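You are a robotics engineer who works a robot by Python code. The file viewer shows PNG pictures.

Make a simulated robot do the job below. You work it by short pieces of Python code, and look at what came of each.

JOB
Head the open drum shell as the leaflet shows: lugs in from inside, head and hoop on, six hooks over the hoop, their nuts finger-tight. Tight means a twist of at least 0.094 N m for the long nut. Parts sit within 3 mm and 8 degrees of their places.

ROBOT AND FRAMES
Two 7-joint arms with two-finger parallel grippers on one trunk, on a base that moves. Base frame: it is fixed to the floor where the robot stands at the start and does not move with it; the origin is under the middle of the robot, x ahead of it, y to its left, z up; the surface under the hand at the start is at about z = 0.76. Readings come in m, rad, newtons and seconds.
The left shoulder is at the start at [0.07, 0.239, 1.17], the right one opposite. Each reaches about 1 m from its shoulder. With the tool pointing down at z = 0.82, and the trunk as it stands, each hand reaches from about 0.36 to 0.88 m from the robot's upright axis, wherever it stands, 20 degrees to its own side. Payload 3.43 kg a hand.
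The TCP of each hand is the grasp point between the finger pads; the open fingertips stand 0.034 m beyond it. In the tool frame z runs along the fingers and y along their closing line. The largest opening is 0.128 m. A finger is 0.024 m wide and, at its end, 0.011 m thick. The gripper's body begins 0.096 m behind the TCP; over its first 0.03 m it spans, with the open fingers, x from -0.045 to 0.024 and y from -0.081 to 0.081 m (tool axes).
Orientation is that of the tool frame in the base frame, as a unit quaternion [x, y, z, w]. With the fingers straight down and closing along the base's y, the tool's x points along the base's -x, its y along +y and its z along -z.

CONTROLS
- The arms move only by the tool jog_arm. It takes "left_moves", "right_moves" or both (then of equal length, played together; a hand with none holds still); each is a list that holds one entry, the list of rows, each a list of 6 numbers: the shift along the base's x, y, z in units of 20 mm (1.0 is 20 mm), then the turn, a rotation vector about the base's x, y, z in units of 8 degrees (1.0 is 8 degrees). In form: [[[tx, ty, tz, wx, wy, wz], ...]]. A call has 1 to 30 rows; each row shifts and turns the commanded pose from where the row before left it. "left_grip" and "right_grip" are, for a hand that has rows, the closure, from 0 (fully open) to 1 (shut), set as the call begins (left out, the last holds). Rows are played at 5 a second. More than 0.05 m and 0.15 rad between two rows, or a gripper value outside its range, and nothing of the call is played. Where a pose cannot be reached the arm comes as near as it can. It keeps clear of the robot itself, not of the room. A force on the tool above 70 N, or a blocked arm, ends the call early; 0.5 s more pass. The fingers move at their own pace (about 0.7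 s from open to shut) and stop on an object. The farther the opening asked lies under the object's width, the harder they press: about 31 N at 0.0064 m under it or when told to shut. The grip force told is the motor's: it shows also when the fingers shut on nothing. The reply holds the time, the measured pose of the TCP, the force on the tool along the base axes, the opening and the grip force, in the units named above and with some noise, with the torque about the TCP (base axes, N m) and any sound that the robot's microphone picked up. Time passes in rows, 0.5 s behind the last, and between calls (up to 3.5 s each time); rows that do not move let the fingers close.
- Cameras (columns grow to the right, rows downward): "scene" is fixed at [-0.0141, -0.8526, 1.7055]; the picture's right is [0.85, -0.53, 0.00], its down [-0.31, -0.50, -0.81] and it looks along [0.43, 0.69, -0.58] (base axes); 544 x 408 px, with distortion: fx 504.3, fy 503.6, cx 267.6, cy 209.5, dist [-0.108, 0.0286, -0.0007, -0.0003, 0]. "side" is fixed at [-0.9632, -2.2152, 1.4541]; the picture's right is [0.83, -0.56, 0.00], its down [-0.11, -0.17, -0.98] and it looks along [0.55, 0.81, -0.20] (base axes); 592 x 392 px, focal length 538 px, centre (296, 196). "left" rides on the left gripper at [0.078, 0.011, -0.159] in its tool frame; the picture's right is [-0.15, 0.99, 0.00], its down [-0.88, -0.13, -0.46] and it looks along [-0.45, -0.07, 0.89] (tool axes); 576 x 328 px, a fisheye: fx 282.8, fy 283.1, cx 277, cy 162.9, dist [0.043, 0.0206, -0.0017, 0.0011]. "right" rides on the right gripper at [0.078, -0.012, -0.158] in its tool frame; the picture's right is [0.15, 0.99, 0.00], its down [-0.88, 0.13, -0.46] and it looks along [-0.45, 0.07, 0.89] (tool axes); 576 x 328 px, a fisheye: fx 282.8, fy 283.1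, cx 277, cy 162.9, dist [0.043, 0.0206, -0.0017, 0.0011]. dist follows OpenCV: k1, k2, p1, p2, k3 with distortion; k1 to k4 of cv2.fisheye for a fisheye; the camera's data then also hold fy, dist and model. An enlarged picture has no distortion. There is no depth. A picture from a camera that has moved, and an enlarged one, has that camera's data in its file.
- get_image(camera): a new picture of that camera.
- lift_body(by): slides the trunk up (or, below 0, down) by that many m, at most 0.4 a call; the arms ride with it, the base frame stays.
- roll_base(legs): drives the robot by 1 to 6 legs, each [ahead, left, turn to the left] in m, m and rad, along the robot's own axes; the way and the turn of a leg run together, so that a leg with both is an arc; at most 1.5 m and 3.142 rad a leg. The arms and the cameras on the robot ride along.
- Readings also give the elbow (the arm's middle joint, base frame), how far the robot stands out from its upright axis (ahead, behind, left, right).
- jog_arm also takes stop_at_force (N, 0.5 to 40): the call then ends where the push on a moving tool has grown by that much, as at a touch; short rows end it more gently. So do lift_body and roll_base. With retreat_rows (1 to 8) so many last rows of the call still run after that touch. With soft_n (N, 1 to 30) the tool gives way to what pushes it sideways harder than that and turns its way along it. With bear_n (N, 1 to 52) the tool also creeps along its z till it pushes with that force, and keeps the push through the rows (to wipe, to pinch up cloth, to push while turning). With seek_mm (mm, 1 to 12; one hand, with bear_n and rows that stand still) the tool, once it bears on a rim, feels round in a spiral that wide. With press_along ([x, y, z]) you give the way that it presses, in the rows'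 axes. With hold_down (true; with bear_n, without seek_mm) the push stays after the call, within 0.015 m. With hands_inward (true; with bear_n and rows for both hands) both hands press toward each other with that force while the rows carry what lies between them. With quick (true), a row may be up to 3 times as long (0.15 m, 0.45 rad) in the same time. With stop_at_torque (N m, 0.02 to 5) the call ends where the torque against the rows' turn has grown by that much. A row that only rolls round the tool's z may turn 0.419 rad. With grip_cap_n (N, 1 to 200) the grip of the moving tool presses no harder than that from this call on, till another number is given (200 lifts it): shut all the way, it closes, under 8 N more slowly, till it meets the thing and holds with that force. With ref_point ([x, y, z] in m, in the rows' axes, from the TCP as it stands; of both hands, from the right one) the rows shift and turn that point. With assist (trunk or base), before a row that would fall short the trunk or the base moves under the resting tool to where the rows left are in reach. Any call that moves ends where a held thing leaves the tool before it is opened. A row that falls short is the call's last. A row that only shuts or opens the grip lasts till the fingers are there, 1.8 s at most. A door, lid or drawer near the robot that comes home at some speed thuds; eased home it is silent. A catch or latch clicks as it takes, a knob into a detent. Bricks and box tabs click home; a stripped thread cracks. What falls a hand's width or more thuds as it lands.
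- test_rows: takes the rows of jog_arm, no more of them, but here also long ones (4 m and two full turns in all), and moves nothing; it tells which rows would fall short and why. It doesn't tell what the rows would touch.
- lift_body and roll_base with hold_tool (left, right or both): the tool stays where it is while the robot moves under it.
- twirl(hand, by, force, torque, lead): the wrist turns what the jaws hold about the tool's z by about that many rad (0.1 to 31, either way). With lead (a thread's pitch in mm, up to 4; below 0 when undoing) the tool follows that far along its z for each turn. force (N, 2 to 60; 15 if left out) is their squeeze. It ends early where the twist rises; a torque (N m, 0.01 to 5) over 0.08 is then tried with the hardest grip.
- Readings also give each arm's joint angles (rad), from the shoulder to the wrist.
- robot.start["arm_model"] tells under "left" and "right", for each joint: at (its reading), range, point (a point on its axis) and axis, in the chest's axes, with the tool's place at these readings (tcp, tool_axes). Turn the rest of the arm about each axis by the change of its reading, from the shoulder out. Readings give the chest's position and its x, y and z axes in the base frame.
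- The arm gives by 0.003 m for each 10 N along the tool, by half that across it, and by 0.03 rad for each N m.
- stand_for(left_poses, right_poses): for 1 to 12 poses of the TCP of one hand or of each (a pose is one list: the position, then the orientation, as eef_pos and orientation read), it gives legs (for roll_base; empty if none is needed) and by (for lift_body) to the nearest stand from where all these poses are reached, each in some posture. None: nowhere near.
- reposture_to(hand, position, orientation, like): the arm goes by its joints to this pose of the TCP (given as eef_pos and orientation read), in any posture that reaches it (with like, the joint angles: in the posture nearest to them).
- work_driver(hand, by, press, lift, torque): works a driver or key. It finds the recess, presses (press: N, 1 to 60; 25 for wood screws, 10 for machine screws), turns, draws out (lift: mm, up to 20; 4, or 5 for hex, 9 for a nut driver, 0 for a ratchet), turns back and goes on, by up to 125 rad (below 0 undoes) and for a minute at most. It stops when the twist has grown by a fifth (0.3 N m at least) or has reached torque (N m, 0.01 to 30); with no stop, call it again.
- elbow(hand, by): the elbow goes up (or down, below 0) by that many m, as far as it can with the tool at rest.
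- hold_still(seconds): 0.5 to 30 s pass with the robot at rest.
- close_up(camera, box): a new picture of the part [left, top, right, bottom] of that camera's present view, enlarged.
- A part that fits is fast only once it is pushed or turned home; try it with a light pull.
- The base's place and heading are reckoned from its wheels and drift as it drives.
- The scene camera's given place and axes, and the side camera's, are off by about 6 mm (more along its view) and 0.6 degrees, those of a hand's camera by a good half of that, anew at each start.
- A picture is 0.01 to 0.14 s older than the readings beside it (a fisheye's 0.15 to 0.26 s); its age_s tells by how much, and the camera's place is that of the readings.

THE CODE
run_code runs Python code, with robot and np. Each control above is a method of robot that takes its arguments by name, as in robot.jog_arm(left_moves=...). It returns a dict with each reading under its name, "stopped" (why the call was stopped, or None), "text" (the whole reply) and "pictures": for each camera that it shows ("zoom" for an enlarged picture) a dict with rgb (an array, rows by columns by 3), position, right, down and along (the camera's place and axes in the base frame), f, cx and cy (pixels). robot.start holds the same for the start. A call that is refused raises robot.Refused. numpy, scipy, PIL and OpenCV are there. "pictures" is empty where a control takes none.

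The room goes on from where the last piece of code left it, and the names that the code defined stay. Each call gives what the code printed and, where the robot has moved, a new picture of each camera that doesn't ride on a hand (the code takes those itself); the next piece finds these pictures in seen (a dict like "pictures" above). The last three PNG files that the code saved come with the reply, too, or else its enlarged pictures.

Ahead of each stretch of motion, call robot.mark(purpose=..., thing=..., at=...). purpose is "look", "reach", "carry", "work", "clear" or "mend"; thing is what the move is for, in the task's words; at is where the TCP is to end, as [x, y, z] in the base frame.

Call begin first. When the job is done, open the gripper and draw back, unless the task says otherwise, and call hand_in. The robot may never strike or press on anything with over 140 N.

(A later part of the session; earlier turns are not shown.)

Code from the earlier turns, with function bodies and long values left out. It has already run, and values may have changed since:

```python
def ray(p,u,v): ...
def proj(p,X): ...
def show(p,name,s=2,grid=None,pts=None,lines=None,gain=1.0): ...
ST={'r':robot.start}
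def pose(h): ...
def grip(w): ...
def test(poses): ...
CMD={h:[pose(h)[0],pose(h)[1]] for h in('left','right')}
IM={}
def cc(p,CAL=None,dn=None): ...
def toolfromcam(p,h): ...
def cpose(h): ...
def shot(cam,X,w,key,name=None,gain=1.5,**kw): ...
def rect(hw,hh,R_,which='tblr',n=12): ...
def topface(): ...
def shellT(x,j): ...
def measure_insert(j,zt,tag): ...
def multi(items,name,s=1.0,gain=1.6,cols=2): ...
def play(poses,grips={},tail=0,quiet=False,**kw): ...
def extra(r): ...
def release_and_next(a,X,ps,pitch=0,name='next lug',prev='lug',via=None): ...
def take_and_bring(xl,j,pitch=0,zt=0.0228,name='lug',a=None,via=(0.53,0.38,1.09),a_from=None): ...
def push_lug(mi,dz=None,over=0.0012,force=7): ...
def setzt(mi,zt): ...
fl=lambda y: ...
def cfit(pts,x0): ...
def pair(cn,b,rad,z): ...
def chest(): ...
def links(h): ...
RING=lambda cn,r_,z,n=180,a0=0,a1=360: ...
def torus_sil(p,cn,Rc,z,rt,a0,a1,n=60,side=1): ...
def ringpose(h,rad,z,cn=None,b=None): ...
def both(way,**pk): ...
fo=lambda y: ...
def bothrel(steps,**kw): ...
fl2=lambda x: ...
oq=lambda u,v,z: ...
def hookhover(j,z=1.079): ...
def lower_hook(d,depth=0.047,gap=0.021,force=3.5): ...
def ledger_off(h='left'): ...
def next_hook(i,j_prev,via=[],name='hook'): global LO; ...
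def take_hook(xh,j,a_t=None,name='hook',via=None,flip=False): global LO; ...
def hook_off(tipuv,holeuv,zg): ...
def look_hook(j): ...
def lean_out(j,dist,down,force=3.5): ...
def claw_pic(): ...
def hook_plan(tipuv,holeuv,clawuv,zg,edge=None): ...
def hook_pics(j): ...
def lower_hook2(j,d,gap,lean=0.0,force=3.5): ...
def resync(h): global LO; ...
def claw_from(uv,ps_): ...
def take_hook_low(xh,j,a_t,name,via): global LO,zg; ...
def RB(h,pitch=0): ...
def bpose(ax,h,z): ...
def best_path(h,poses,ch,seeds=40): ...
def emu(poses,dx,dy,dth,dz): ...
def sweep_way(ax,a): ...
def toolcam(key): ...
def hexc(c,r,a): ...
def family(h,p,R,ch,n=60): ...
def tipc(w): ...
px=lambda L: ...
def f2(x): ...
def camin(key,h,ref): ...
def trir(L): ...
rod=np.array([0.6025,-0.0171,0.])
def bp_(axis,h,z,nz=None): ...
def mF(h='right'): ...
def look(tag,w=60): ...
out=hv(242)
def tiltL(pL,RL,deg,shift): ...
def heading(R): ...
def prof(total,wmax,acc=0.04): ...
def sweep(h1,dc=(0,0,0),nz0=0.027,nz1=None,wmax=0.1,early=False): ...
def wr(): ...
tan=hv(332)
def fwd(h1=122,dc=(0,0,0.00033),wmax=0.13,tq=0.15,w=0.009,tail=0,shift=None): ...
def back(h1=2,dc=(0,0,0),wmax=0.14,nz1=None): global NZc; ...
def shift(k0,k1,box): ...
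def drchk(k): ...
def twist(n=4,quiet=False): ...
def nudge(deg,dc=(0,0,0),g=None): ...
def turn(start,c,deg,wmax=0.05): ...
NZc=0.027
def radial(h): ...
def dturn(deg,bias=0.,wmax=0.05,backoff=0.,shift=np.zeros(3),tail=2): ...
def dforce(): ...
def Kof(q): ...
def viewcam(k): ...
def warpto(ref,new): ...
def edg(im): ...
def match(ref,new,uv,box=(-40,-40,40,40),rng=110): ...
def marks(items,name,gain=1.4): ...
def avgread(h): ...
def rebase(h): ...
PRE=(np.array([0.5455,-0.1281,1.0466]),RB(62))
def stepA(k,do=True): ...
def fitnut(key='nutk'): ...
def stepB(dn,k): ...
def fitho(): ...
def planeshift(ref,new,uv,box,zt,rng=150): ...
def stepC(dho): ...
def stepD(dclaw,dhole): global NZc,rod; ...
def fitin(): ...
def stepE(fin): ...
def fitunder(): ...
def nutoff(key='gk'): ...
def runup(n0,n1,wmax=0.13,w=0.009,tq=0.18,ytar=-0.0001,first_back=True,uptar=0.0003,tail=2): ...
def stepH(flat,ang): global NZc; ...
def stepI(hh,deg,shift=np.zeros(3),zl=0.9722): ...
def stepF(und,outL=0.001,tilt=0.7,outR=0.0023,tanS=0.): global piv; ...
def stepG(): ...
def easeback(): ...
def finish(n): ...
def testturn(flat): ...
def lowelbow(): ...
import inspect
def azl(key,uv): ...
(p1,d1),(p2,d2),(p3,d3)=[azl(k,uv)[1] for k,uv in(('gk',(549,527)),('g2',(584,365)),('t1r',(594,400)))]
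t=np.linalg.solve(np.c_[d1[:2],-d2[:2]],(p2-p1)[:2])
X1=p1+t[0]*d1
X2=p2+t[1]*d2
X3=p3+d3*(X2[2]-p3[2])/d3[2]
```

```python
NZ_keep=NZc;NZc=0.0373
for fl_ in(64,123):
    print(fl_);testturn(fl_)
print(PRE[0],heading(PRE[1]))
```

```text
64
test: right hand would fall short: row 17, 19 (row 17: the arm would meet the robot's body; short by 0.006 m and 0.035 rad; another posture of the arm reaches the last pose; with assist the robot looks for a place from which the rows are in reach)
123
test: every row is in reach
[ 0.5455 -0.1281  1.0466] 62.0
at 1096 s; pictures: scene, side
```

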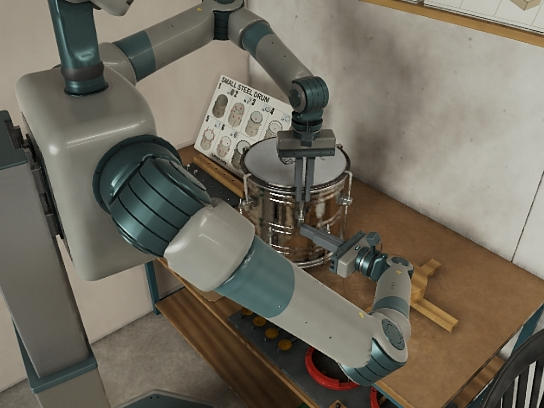

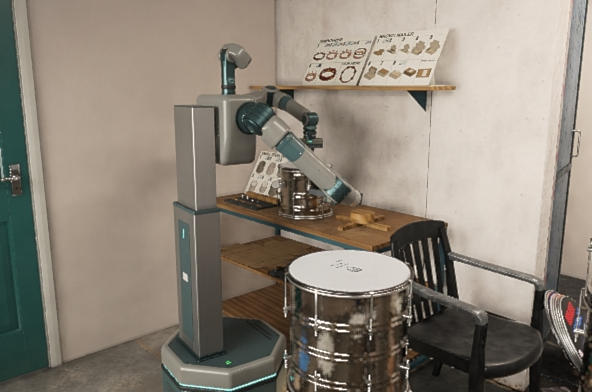

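```python
robot.mark(purpose='mend',thing='long nut 4 (grip it again to check its twist)',at=[0.6135,-0.0428,0.918])
p,R=CMD['right']
play({'right':[(p-R[:,2]*0.0005,R)]},{'right':grip(0.020)},quiet=True)
PR=sweep(120.7,(0,0,0.002),nz0=0.0378,nz1=0.028,wmax=0.05)
r=play({'right':PR},quiet=True);NZc=0.028;wr()
shot('right',np.r_[rod[:2],0.927],60,'g4','r.png')
shot('left',np.r_[rod[:2],0.95],110,'g4l','l.png')
p_,d_=ray(cc(IM['g4']),290,180)
print(IM['g4']['tcp'],IM['g4']['R'].T@(X2-IM['g4']['tcp']))
```

```text
t 1099 hd 120.2  Fr out 0.7 tan 0.6 z -0.7 | Tz(nut) 0.01 Tpitch 0.02 Troll 0.01 | Fl out 1.3 tan -0.9 z 0.5 Tl [0.03, 0.01, 0.0] w 0.02 err [-0.1 -1.9  1.2] 
[ 0.6132 -0.0433  0.918 ] [0.0192 0.0003 0.0284]
at 1099 s; pictures: scene, side, r.png, l.png
```

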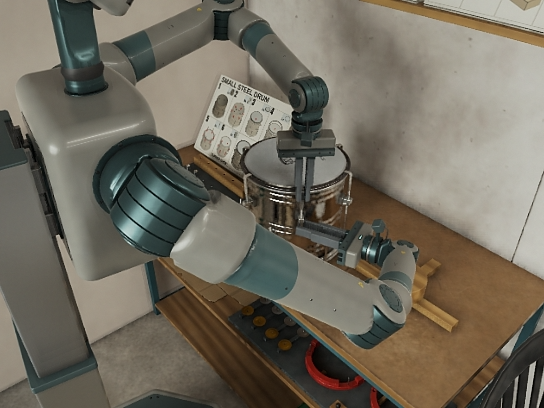

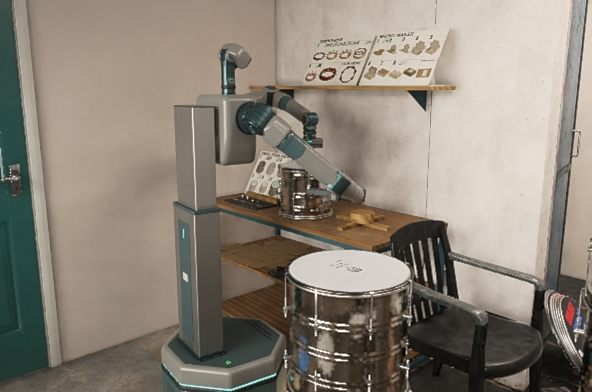

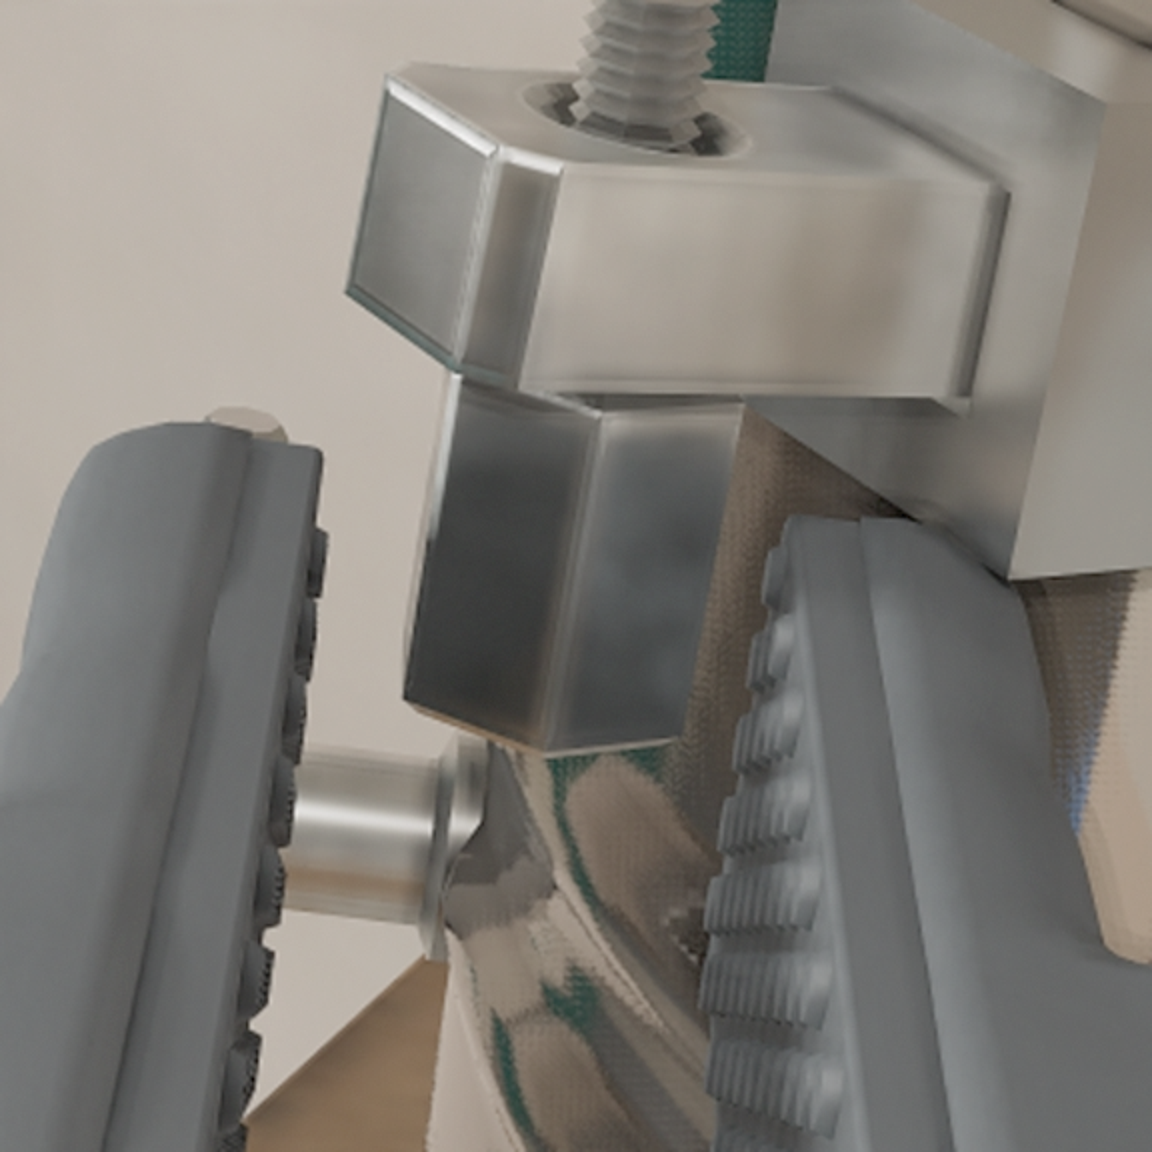

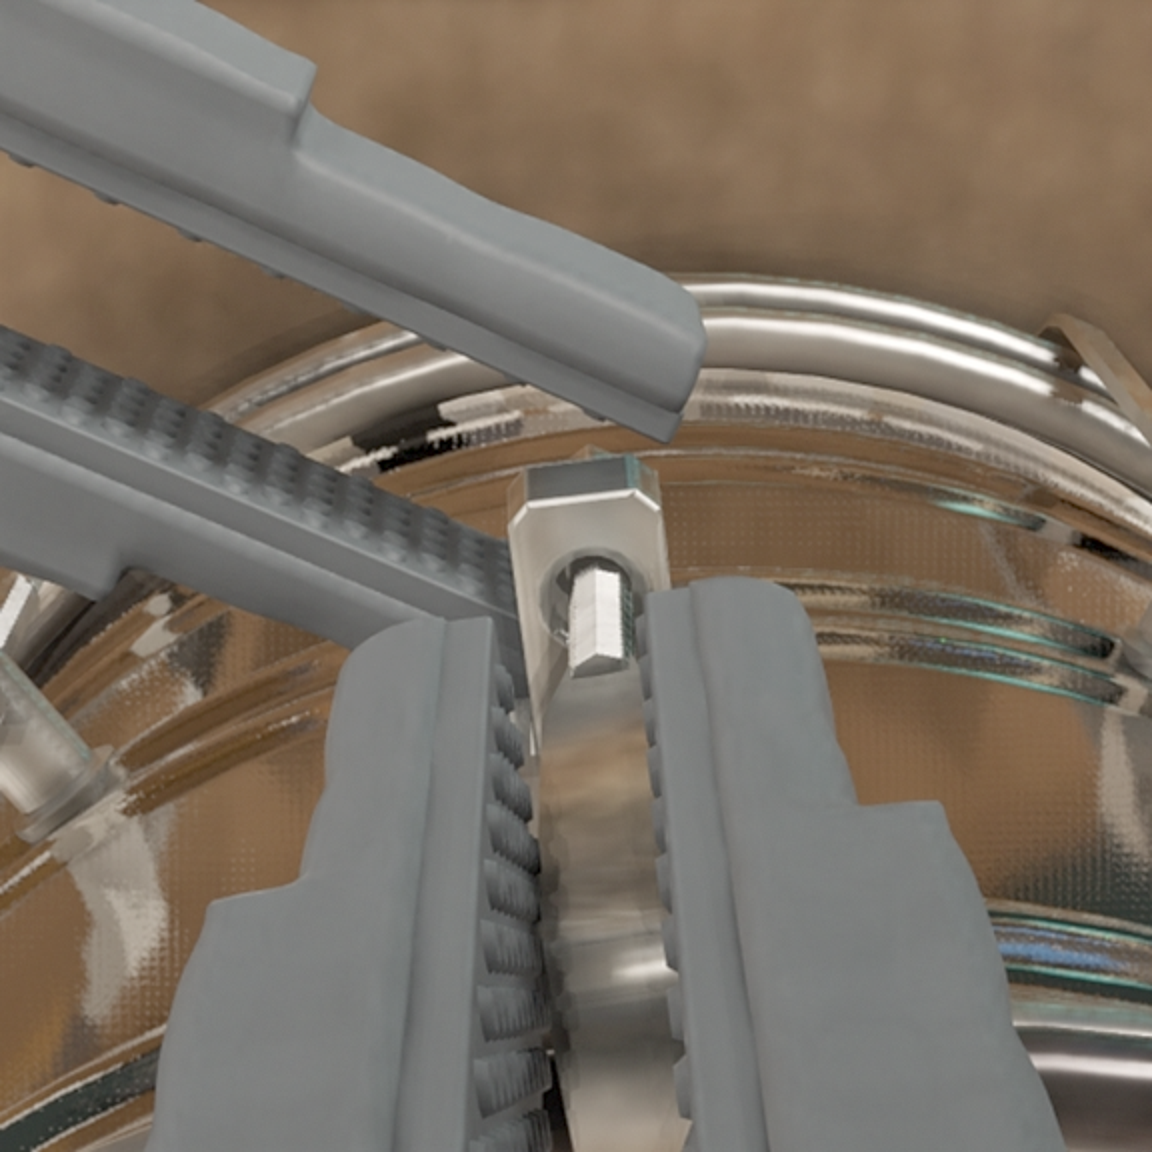

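```python
robot.mark(purpose='work',thing='long nut 4 (tighten)',at=[0.6135,-0.0415,0.918])
p,R=CMD['right']
play({'right':[(p+R@np.array([0.0003,0.0008,0.0012]),R)]},{'right':1.0},quiet=True,tail=3);NZc=0.027
wr();twist(1)
nudge(6);twist(3)
shot('right',np.r_[rod[:2],0.927],60,'g2','r.png')
```

```text
t 1100 hd 120.3  Fr out 1.4 tan 2.0 z 0.0 | Tz(nut) -0.04 Tpitch 0.01 Troll 0.03 | Fl out 1.6 tan -1.7 z -0.0 Tl [-0.03, -0.02, -0.01] w 0.012 err [ 1.  -1.   0.3] 
hd 120.0 twist 0.008 (raw [-0.04  0.  ]) F out 0.9 tan 2.3 z 0.5 | left Tz 0.005 F out 1.5 tan -2.3 z -0.0 w 0.0120
hd 125.7 twist 0.066 (raw [-0.07 -0.07 -0.07 -0.08]) F out 1.5 tan 3.6 z 0.8 | left Tz 0.033 F out 1.8 tan -2.0 z 0.1 w 0.0119
at 1103 s; pictures: scene, side, r.png
```

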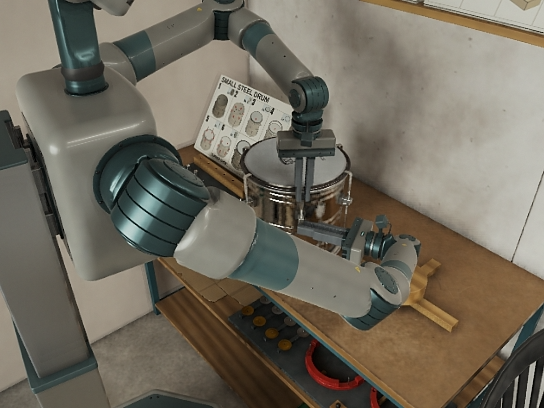

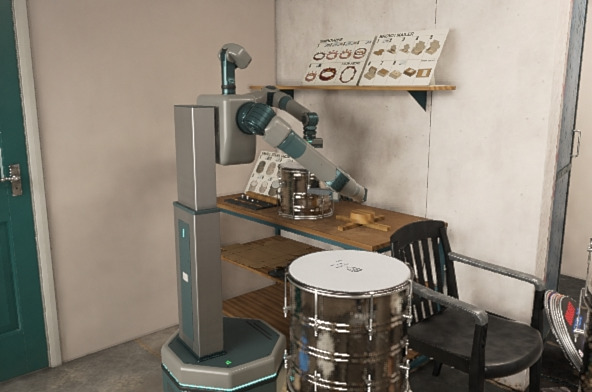

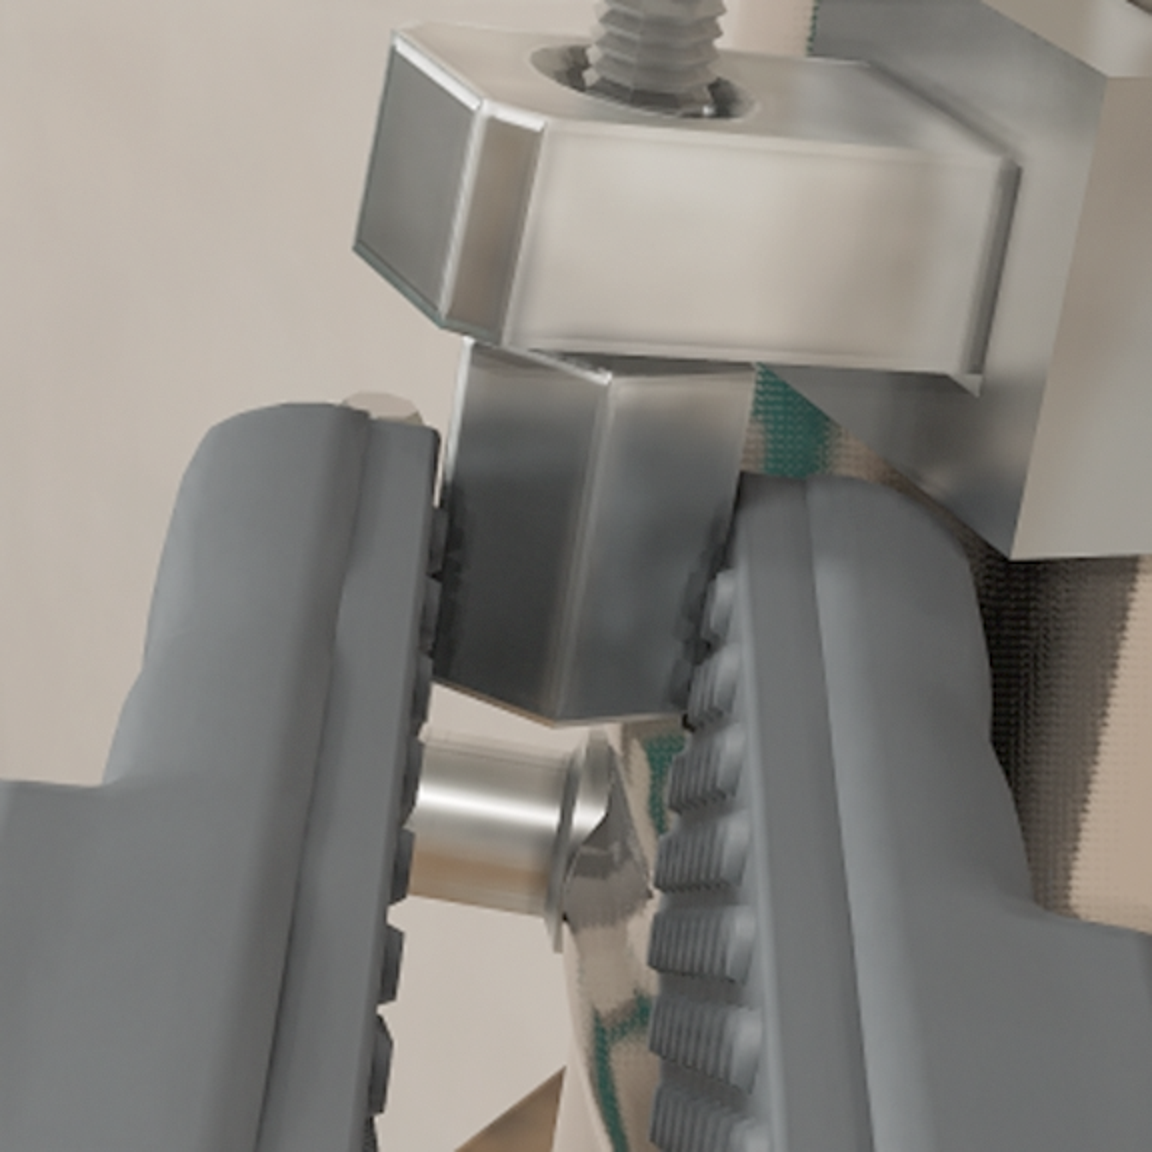

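```python
shot('left',np.r_[rod[:2],0.95],110,'g5l')
multi([cc(IM['g4l']),cc(IM['g5l'])],'l.png',s=1.5)
test({'right':sweep(138,nz0=NZc,wmax=0.03)});print(ST['r']['right_joint angles'],ST['r']['left_gripper_width'])
```

```text
test: every row is in reach
[0.866, 0.274, -1.229, 0.89, -0.618, 1.593, -1.904] 0.0095
at 1103 s; pictures: scene, side, l.png
```

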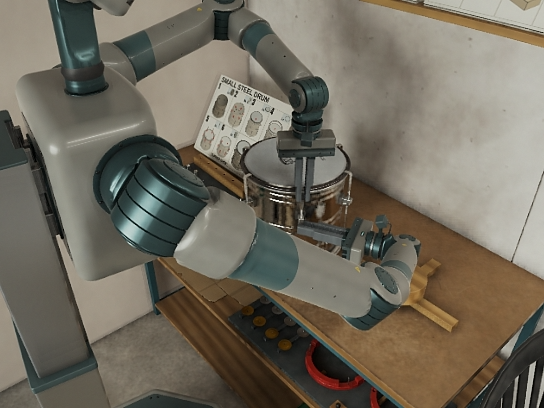

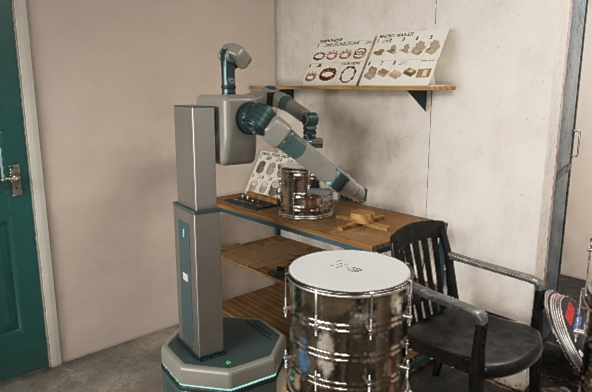

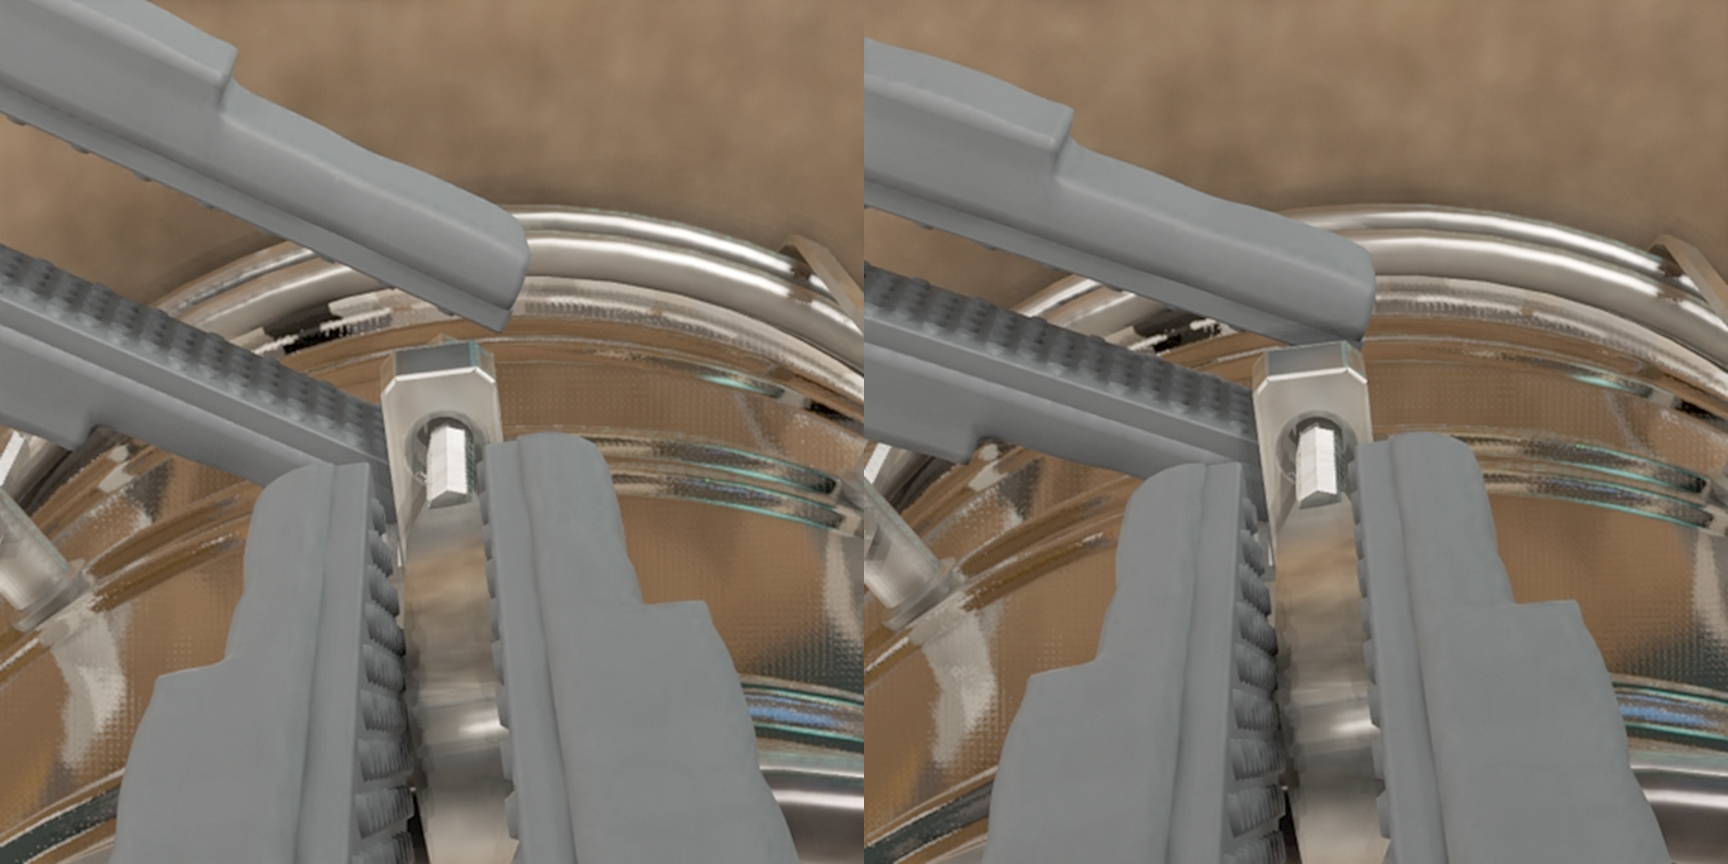

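```python
nudge(6,dc=tan*0.0005+out*0.0002);twist(3)
shot('right',np.r_[rod[:2],0.927],60,'g2b','r.png')
```

```text
hd 132.0 twist 0.041 (raw [-0.09 -0.07 -0.1  -0.07]) F out -0.3 tan 3.7 z 0.2 | left Tz 0.058 F out 2.3 tan -2.1 z -0.1 w 0.0119
at 1106 s; pictures: scene, side, r.png
```

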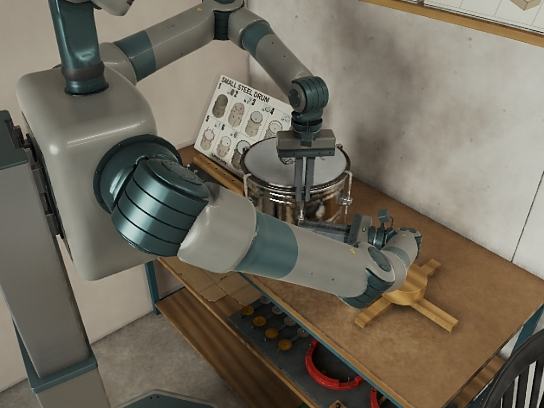

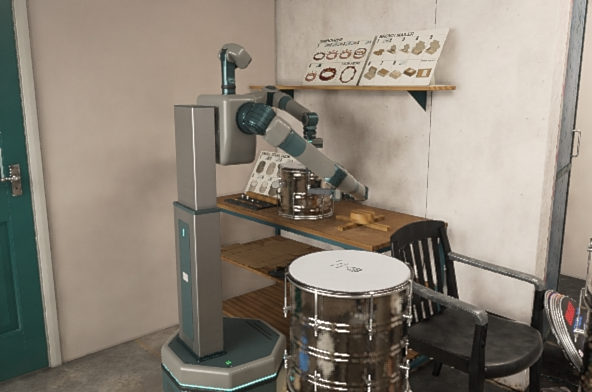

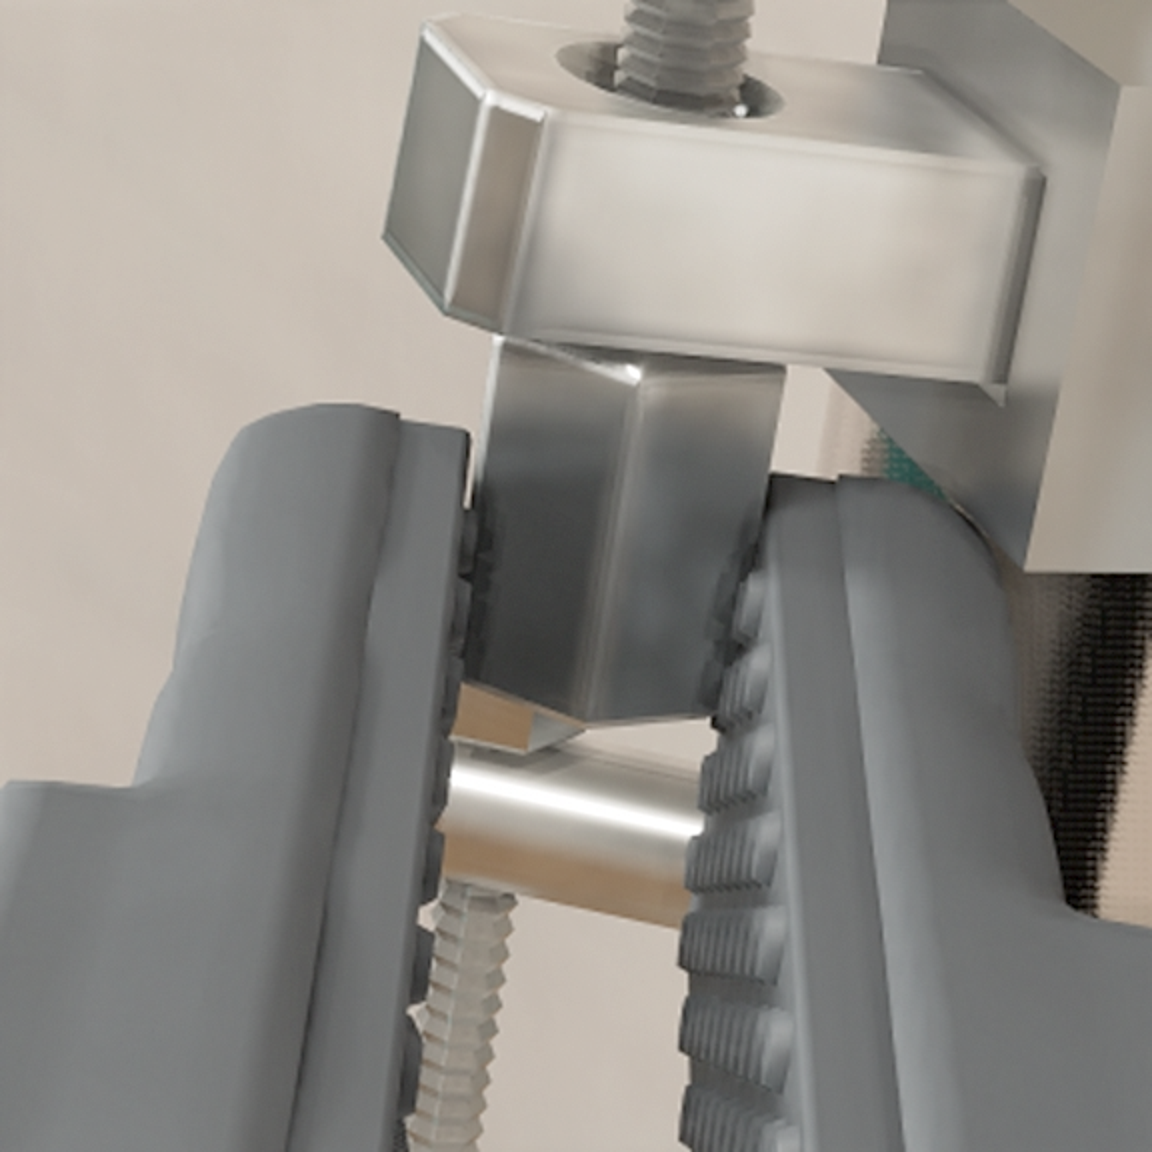

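```python
p,R=CMD['right']
PR=[(p,R)]+sweep(71.5,tan*0.0004,nz0=NZc,nz1=0.0255,wmax=0.11)
r=play({'right':PR},{'right':grip(0.019)},quiet=True);NZc=0.0255;wr()
shot('right',pose('right')[0]+pose('right')[1]@np.array([0.012,0,0.0265]),60,'g6','r.png')
print(IM['g6']['R'].T@(X2-IM['g6']['tcp']))
```

```text
t 1110 hd 71.0  Fr out 1.0 tan 1.0 z 0.5 | Tz(nut) 0.01 Tpitch -0.02 Troll 0.02 | Fl out 0.8 tan -3.5 z -0.9 Tl [-0.06, 0.0, 0.0] w 0.0185 err [ 0.6 -0.4  0.1] 
[ 0.0186 -0.0012  0.0252]
at 1110 s; pictures: scene, side, r.png
```

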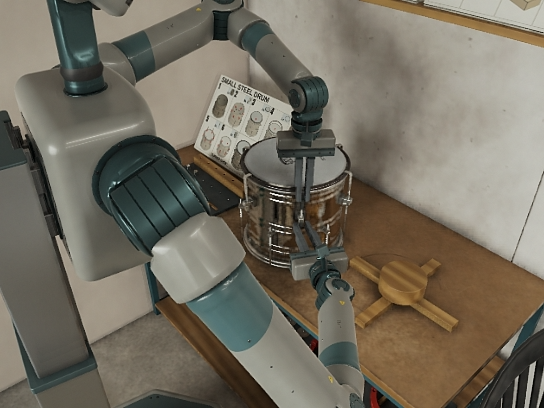

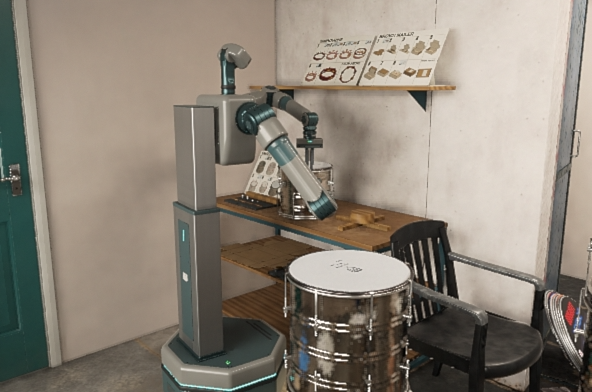

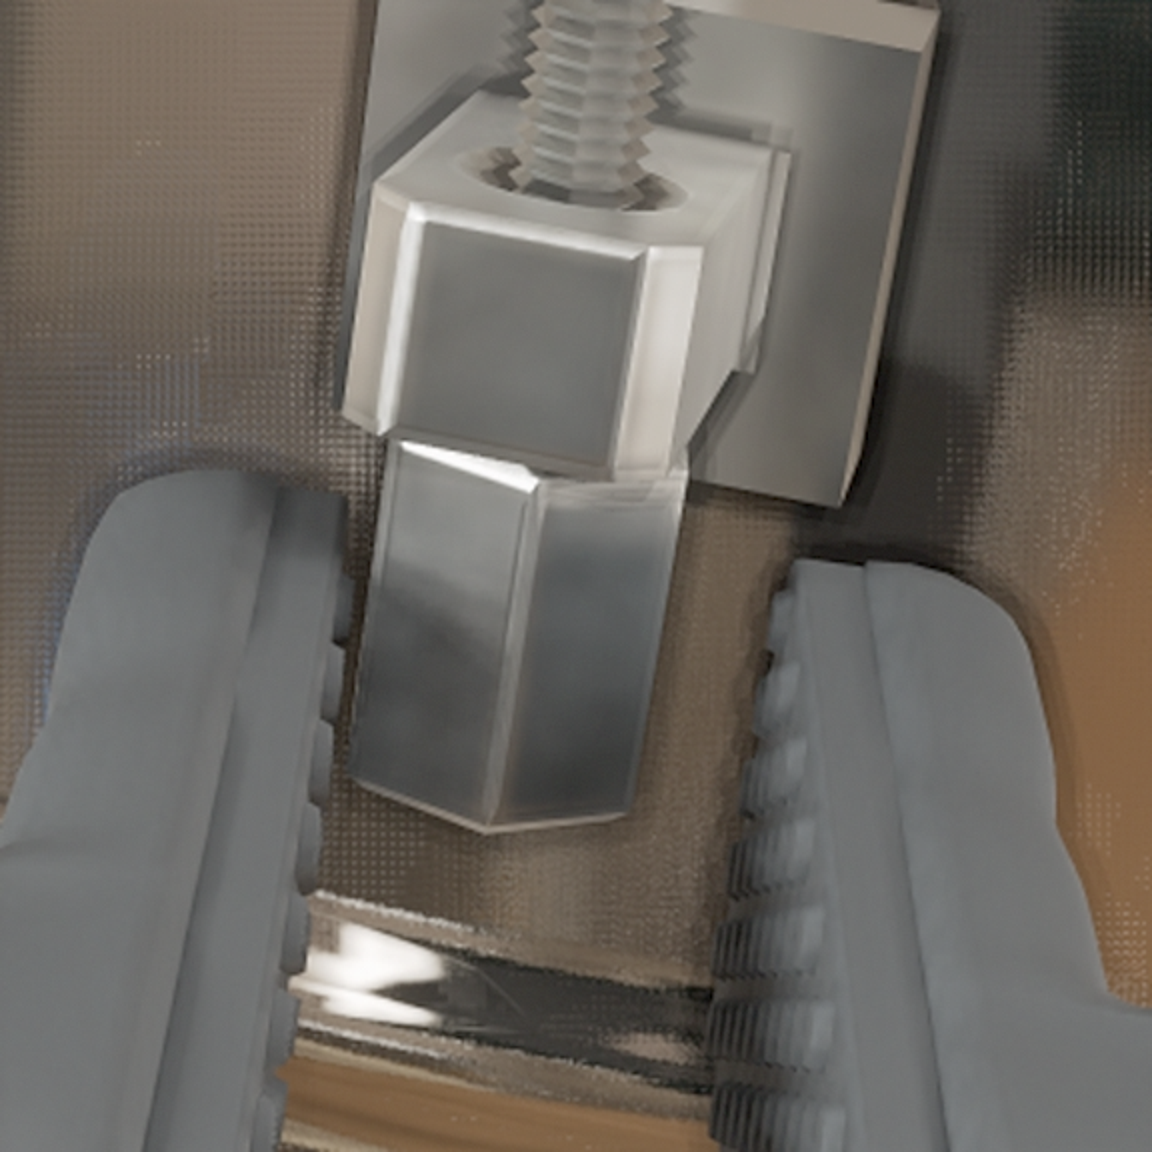

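```python
robot.mark(purpose='work',thing='long nut 4 (tighten)',at=[0.603,-0.044,0.918])
p,R=CMD['right']
play({'right':[(p+R@np.array([0.0004,-0.0015,0]),R)],'left':[(CMD['left'][0]-tan*0.0006,CMD['left'][1])]},{'right':1.0},quiet=True,tail=2);wr()
PR=sweep(124,(0,0,0.0001),nz0=NZc,wmax=0.05)
r=play({'right':PR},quiet=True,stop_at_torque=0.17);wr();twist(2)
shot('right',np.r_[rod[:2],0.927],60,'g2','r.png')
```

```text
t 1111 hd 71.1  Fr out -0.0 tan -1.7 z 0.1 | Tz(nut) -0.07 Tpitch 0.05 Troll -0.02 | Fl out 0.3 tan 1.8 z -0.2 Tl [-0.06, -0.12, -0.04] w 0.0126 err [ 1.8 -0.2  0.7] 
t 1112 hd 78.9  Fr out 0.9 tan 0.2 z 0.1 | Tz(nut) -0.06 Tpitch 0.01 Troll -0.03 | Fl out 1.9 tan 1.9 z -0.1 Tl [0.02, -0.1, -0.05] w 0.0123 err [0. 0. 0.] stopped in row 5 (right hand): the torque grew by the amount asked; the commanded pose is now the measured one
hd 79.0 twist 0.056 (raw [-0.06 -0.02 -0.02]) F out -0.1 tan -0.9 z 0.1 | left Tz -0.040 F out 0.4 tan 3.1 z -0.1 w 0.0123
at 1113 s; pictures: scene, side, r.png
```

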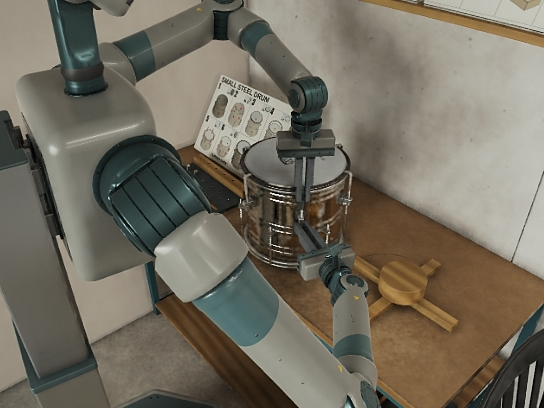

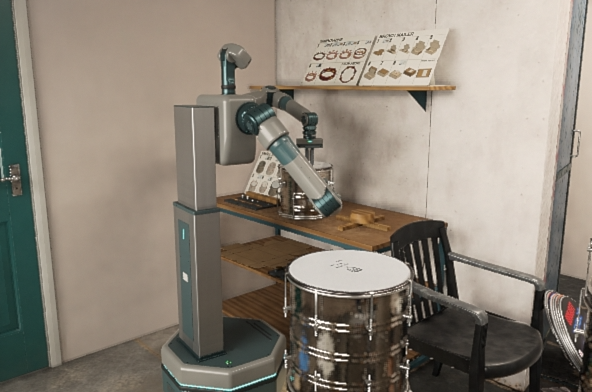

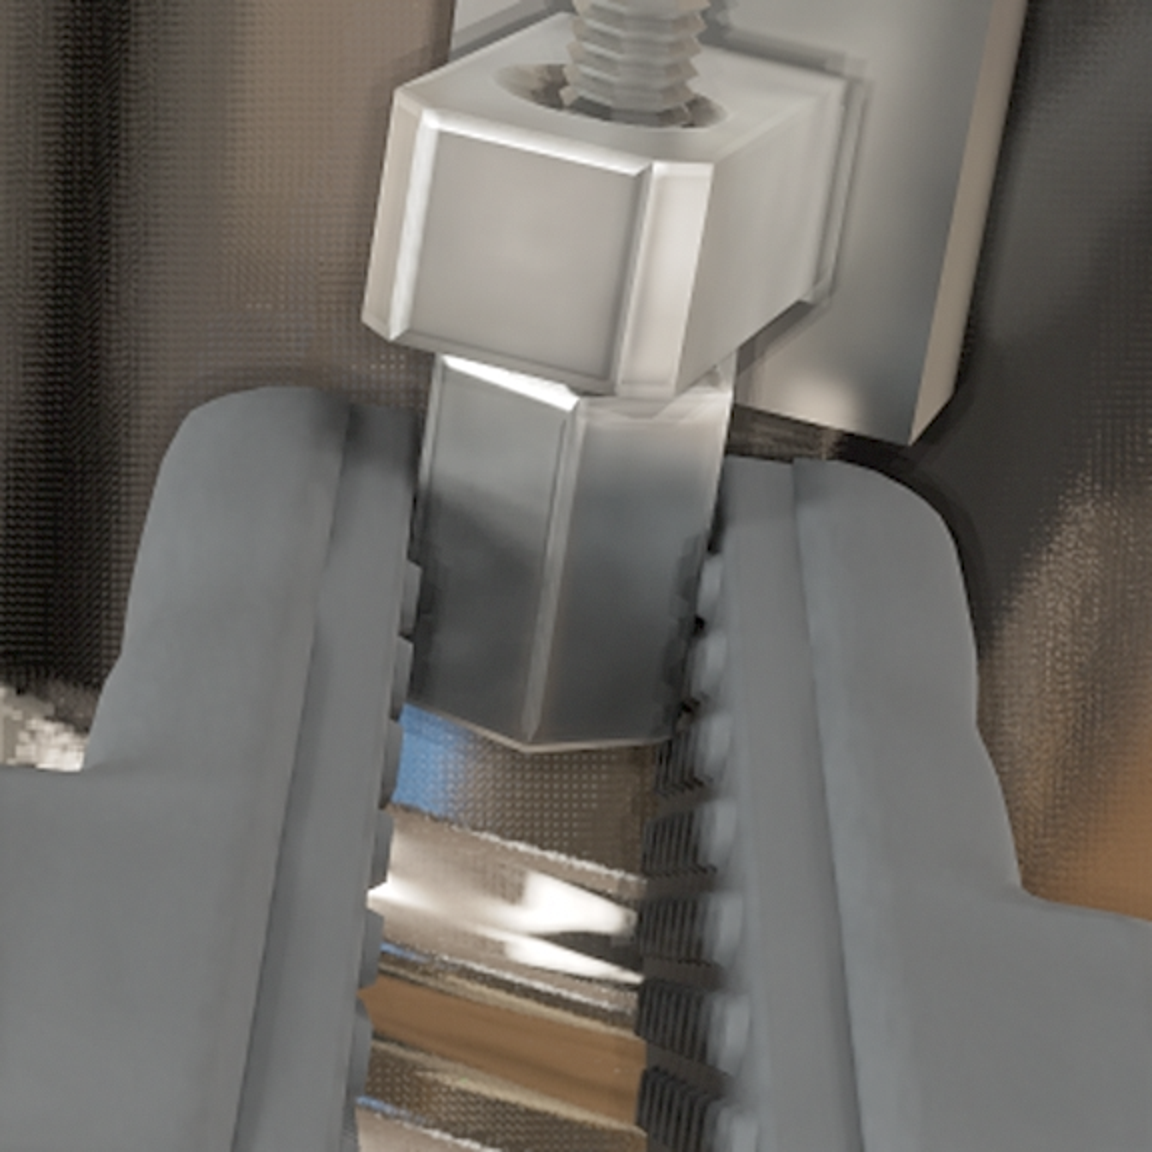

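```python
def snug(nmax=5,step=5,goal=0.15):
    for i in range(nmax):
        F=mF();dc=np.clip(F@tan*0.0002,-0.0004,0.0004)*tan*(abs(F@tan)>1.5)
        nudge(step,dc=dc);t_=twist(2)
        if t_>=goal or ST['r']['right_gripper_width']>0.0134 or heading(CMD['right'][1])>124: break
    return t_
snug()
shot('right',np.r_[rod[:2],0.927],60,'g2','r.png')
```

```text
hd 83.6 twist 0.290 (raw [-0.34 -0.28 -0.29]) F out 0.1 tan 0.6 z 0.7 | left Tz 0.197 F out 0.7 tan 2.3 z 0.1 w 0.0130
at 1115 s; pictures: scene, side, r.png
```

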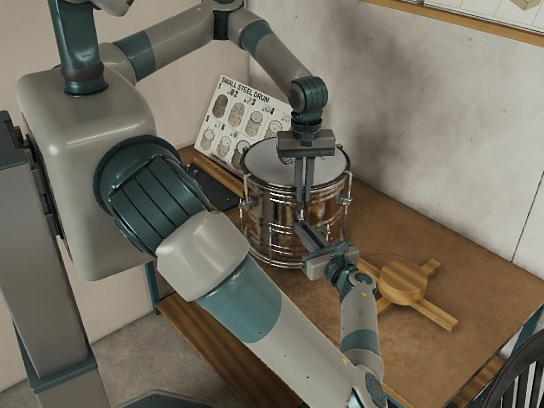

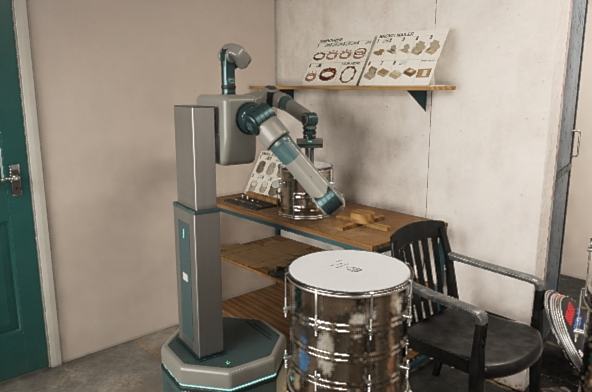

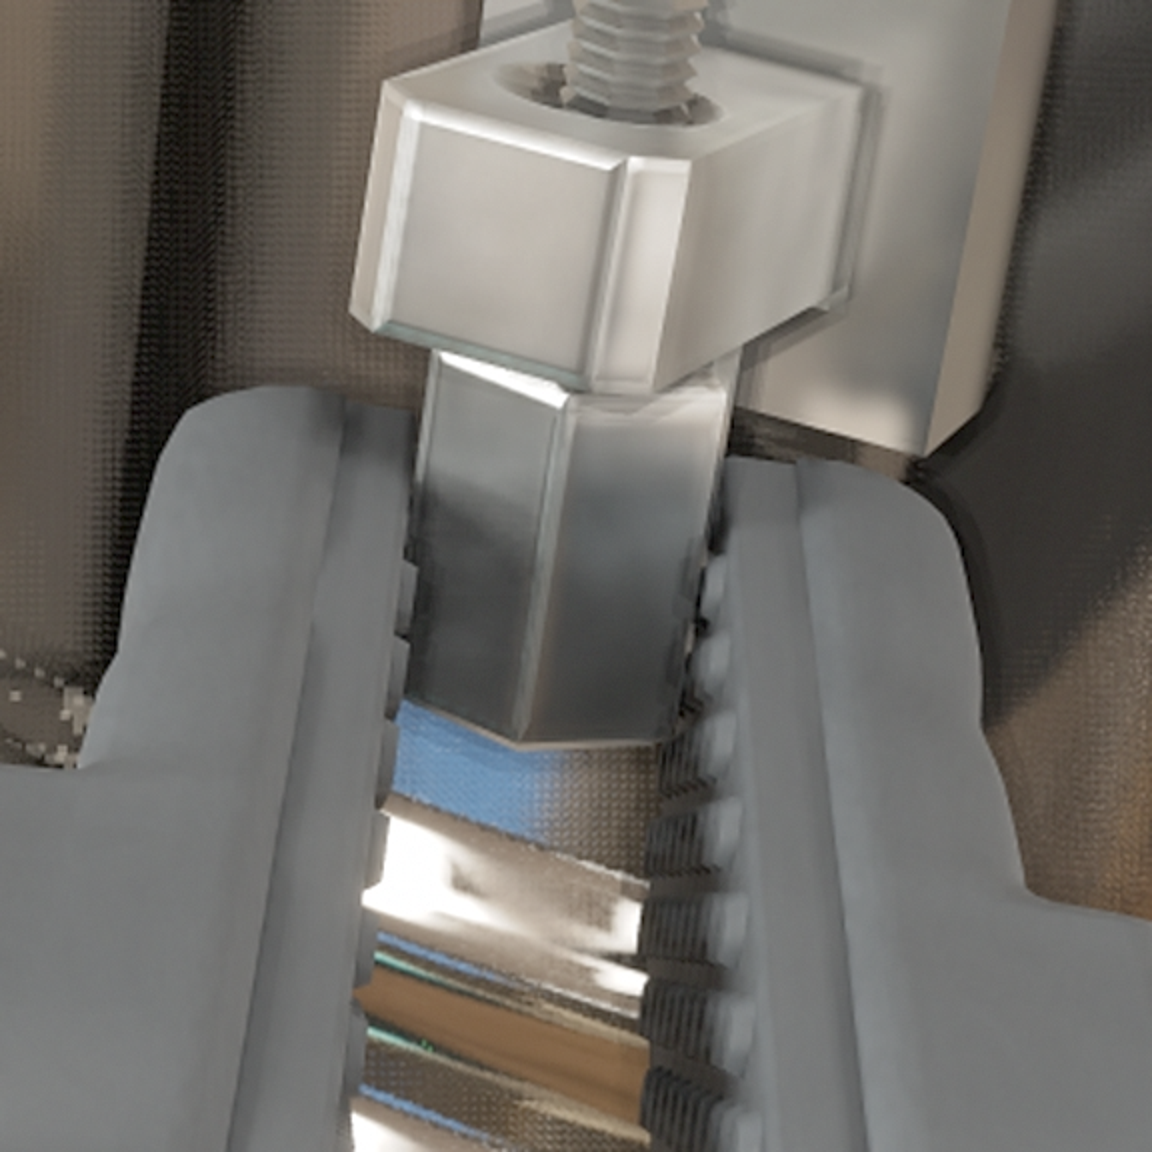

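```python
for fl_ in(77,):
    testturn(fl_)
print(CMD['right'][0],pose('right')[0],CMD['left'][0],pose('left')[0],heading(CMD['right'][1]))
```

```text
test: every row is in reach
[ 0.597  -0.0441  0.9201] [ 0.5963 -0.0435  0.9188] [ 0.5976 -0.0239  1.0432] [ 0.5985 -0.0241  1.0422] 83.9265885018081
at 1115 s; pictures: scene, side
```

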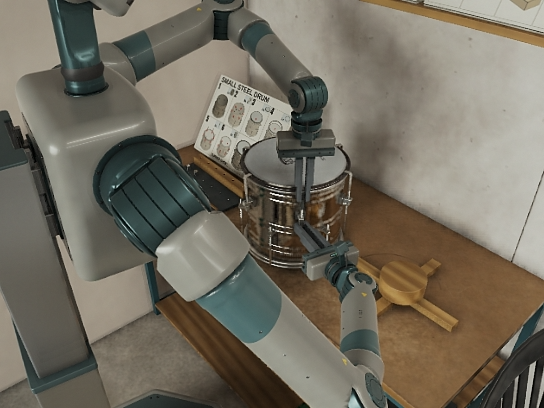

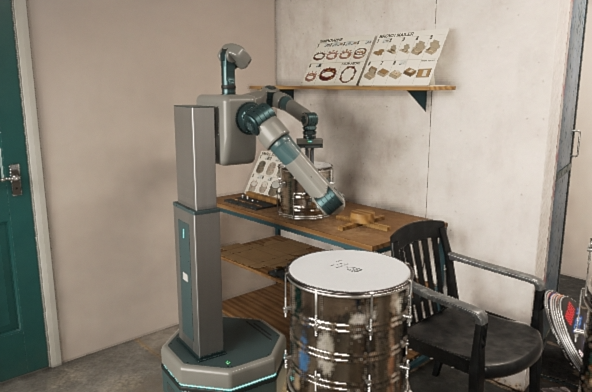

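```python
hh=stepH(77.5,62.2)
show(cc(IM['tk_l']),'l.png',gain=1.5)
```

```text
claw [-6.3833 -1.9346  0.    ] hoop [-1.1991  4.061   0.    ] nut y 0.7 up 0.4 scores 0.81 0.66 0.74
at 1120 s; pictures: scene, side, r.png, l.png
```

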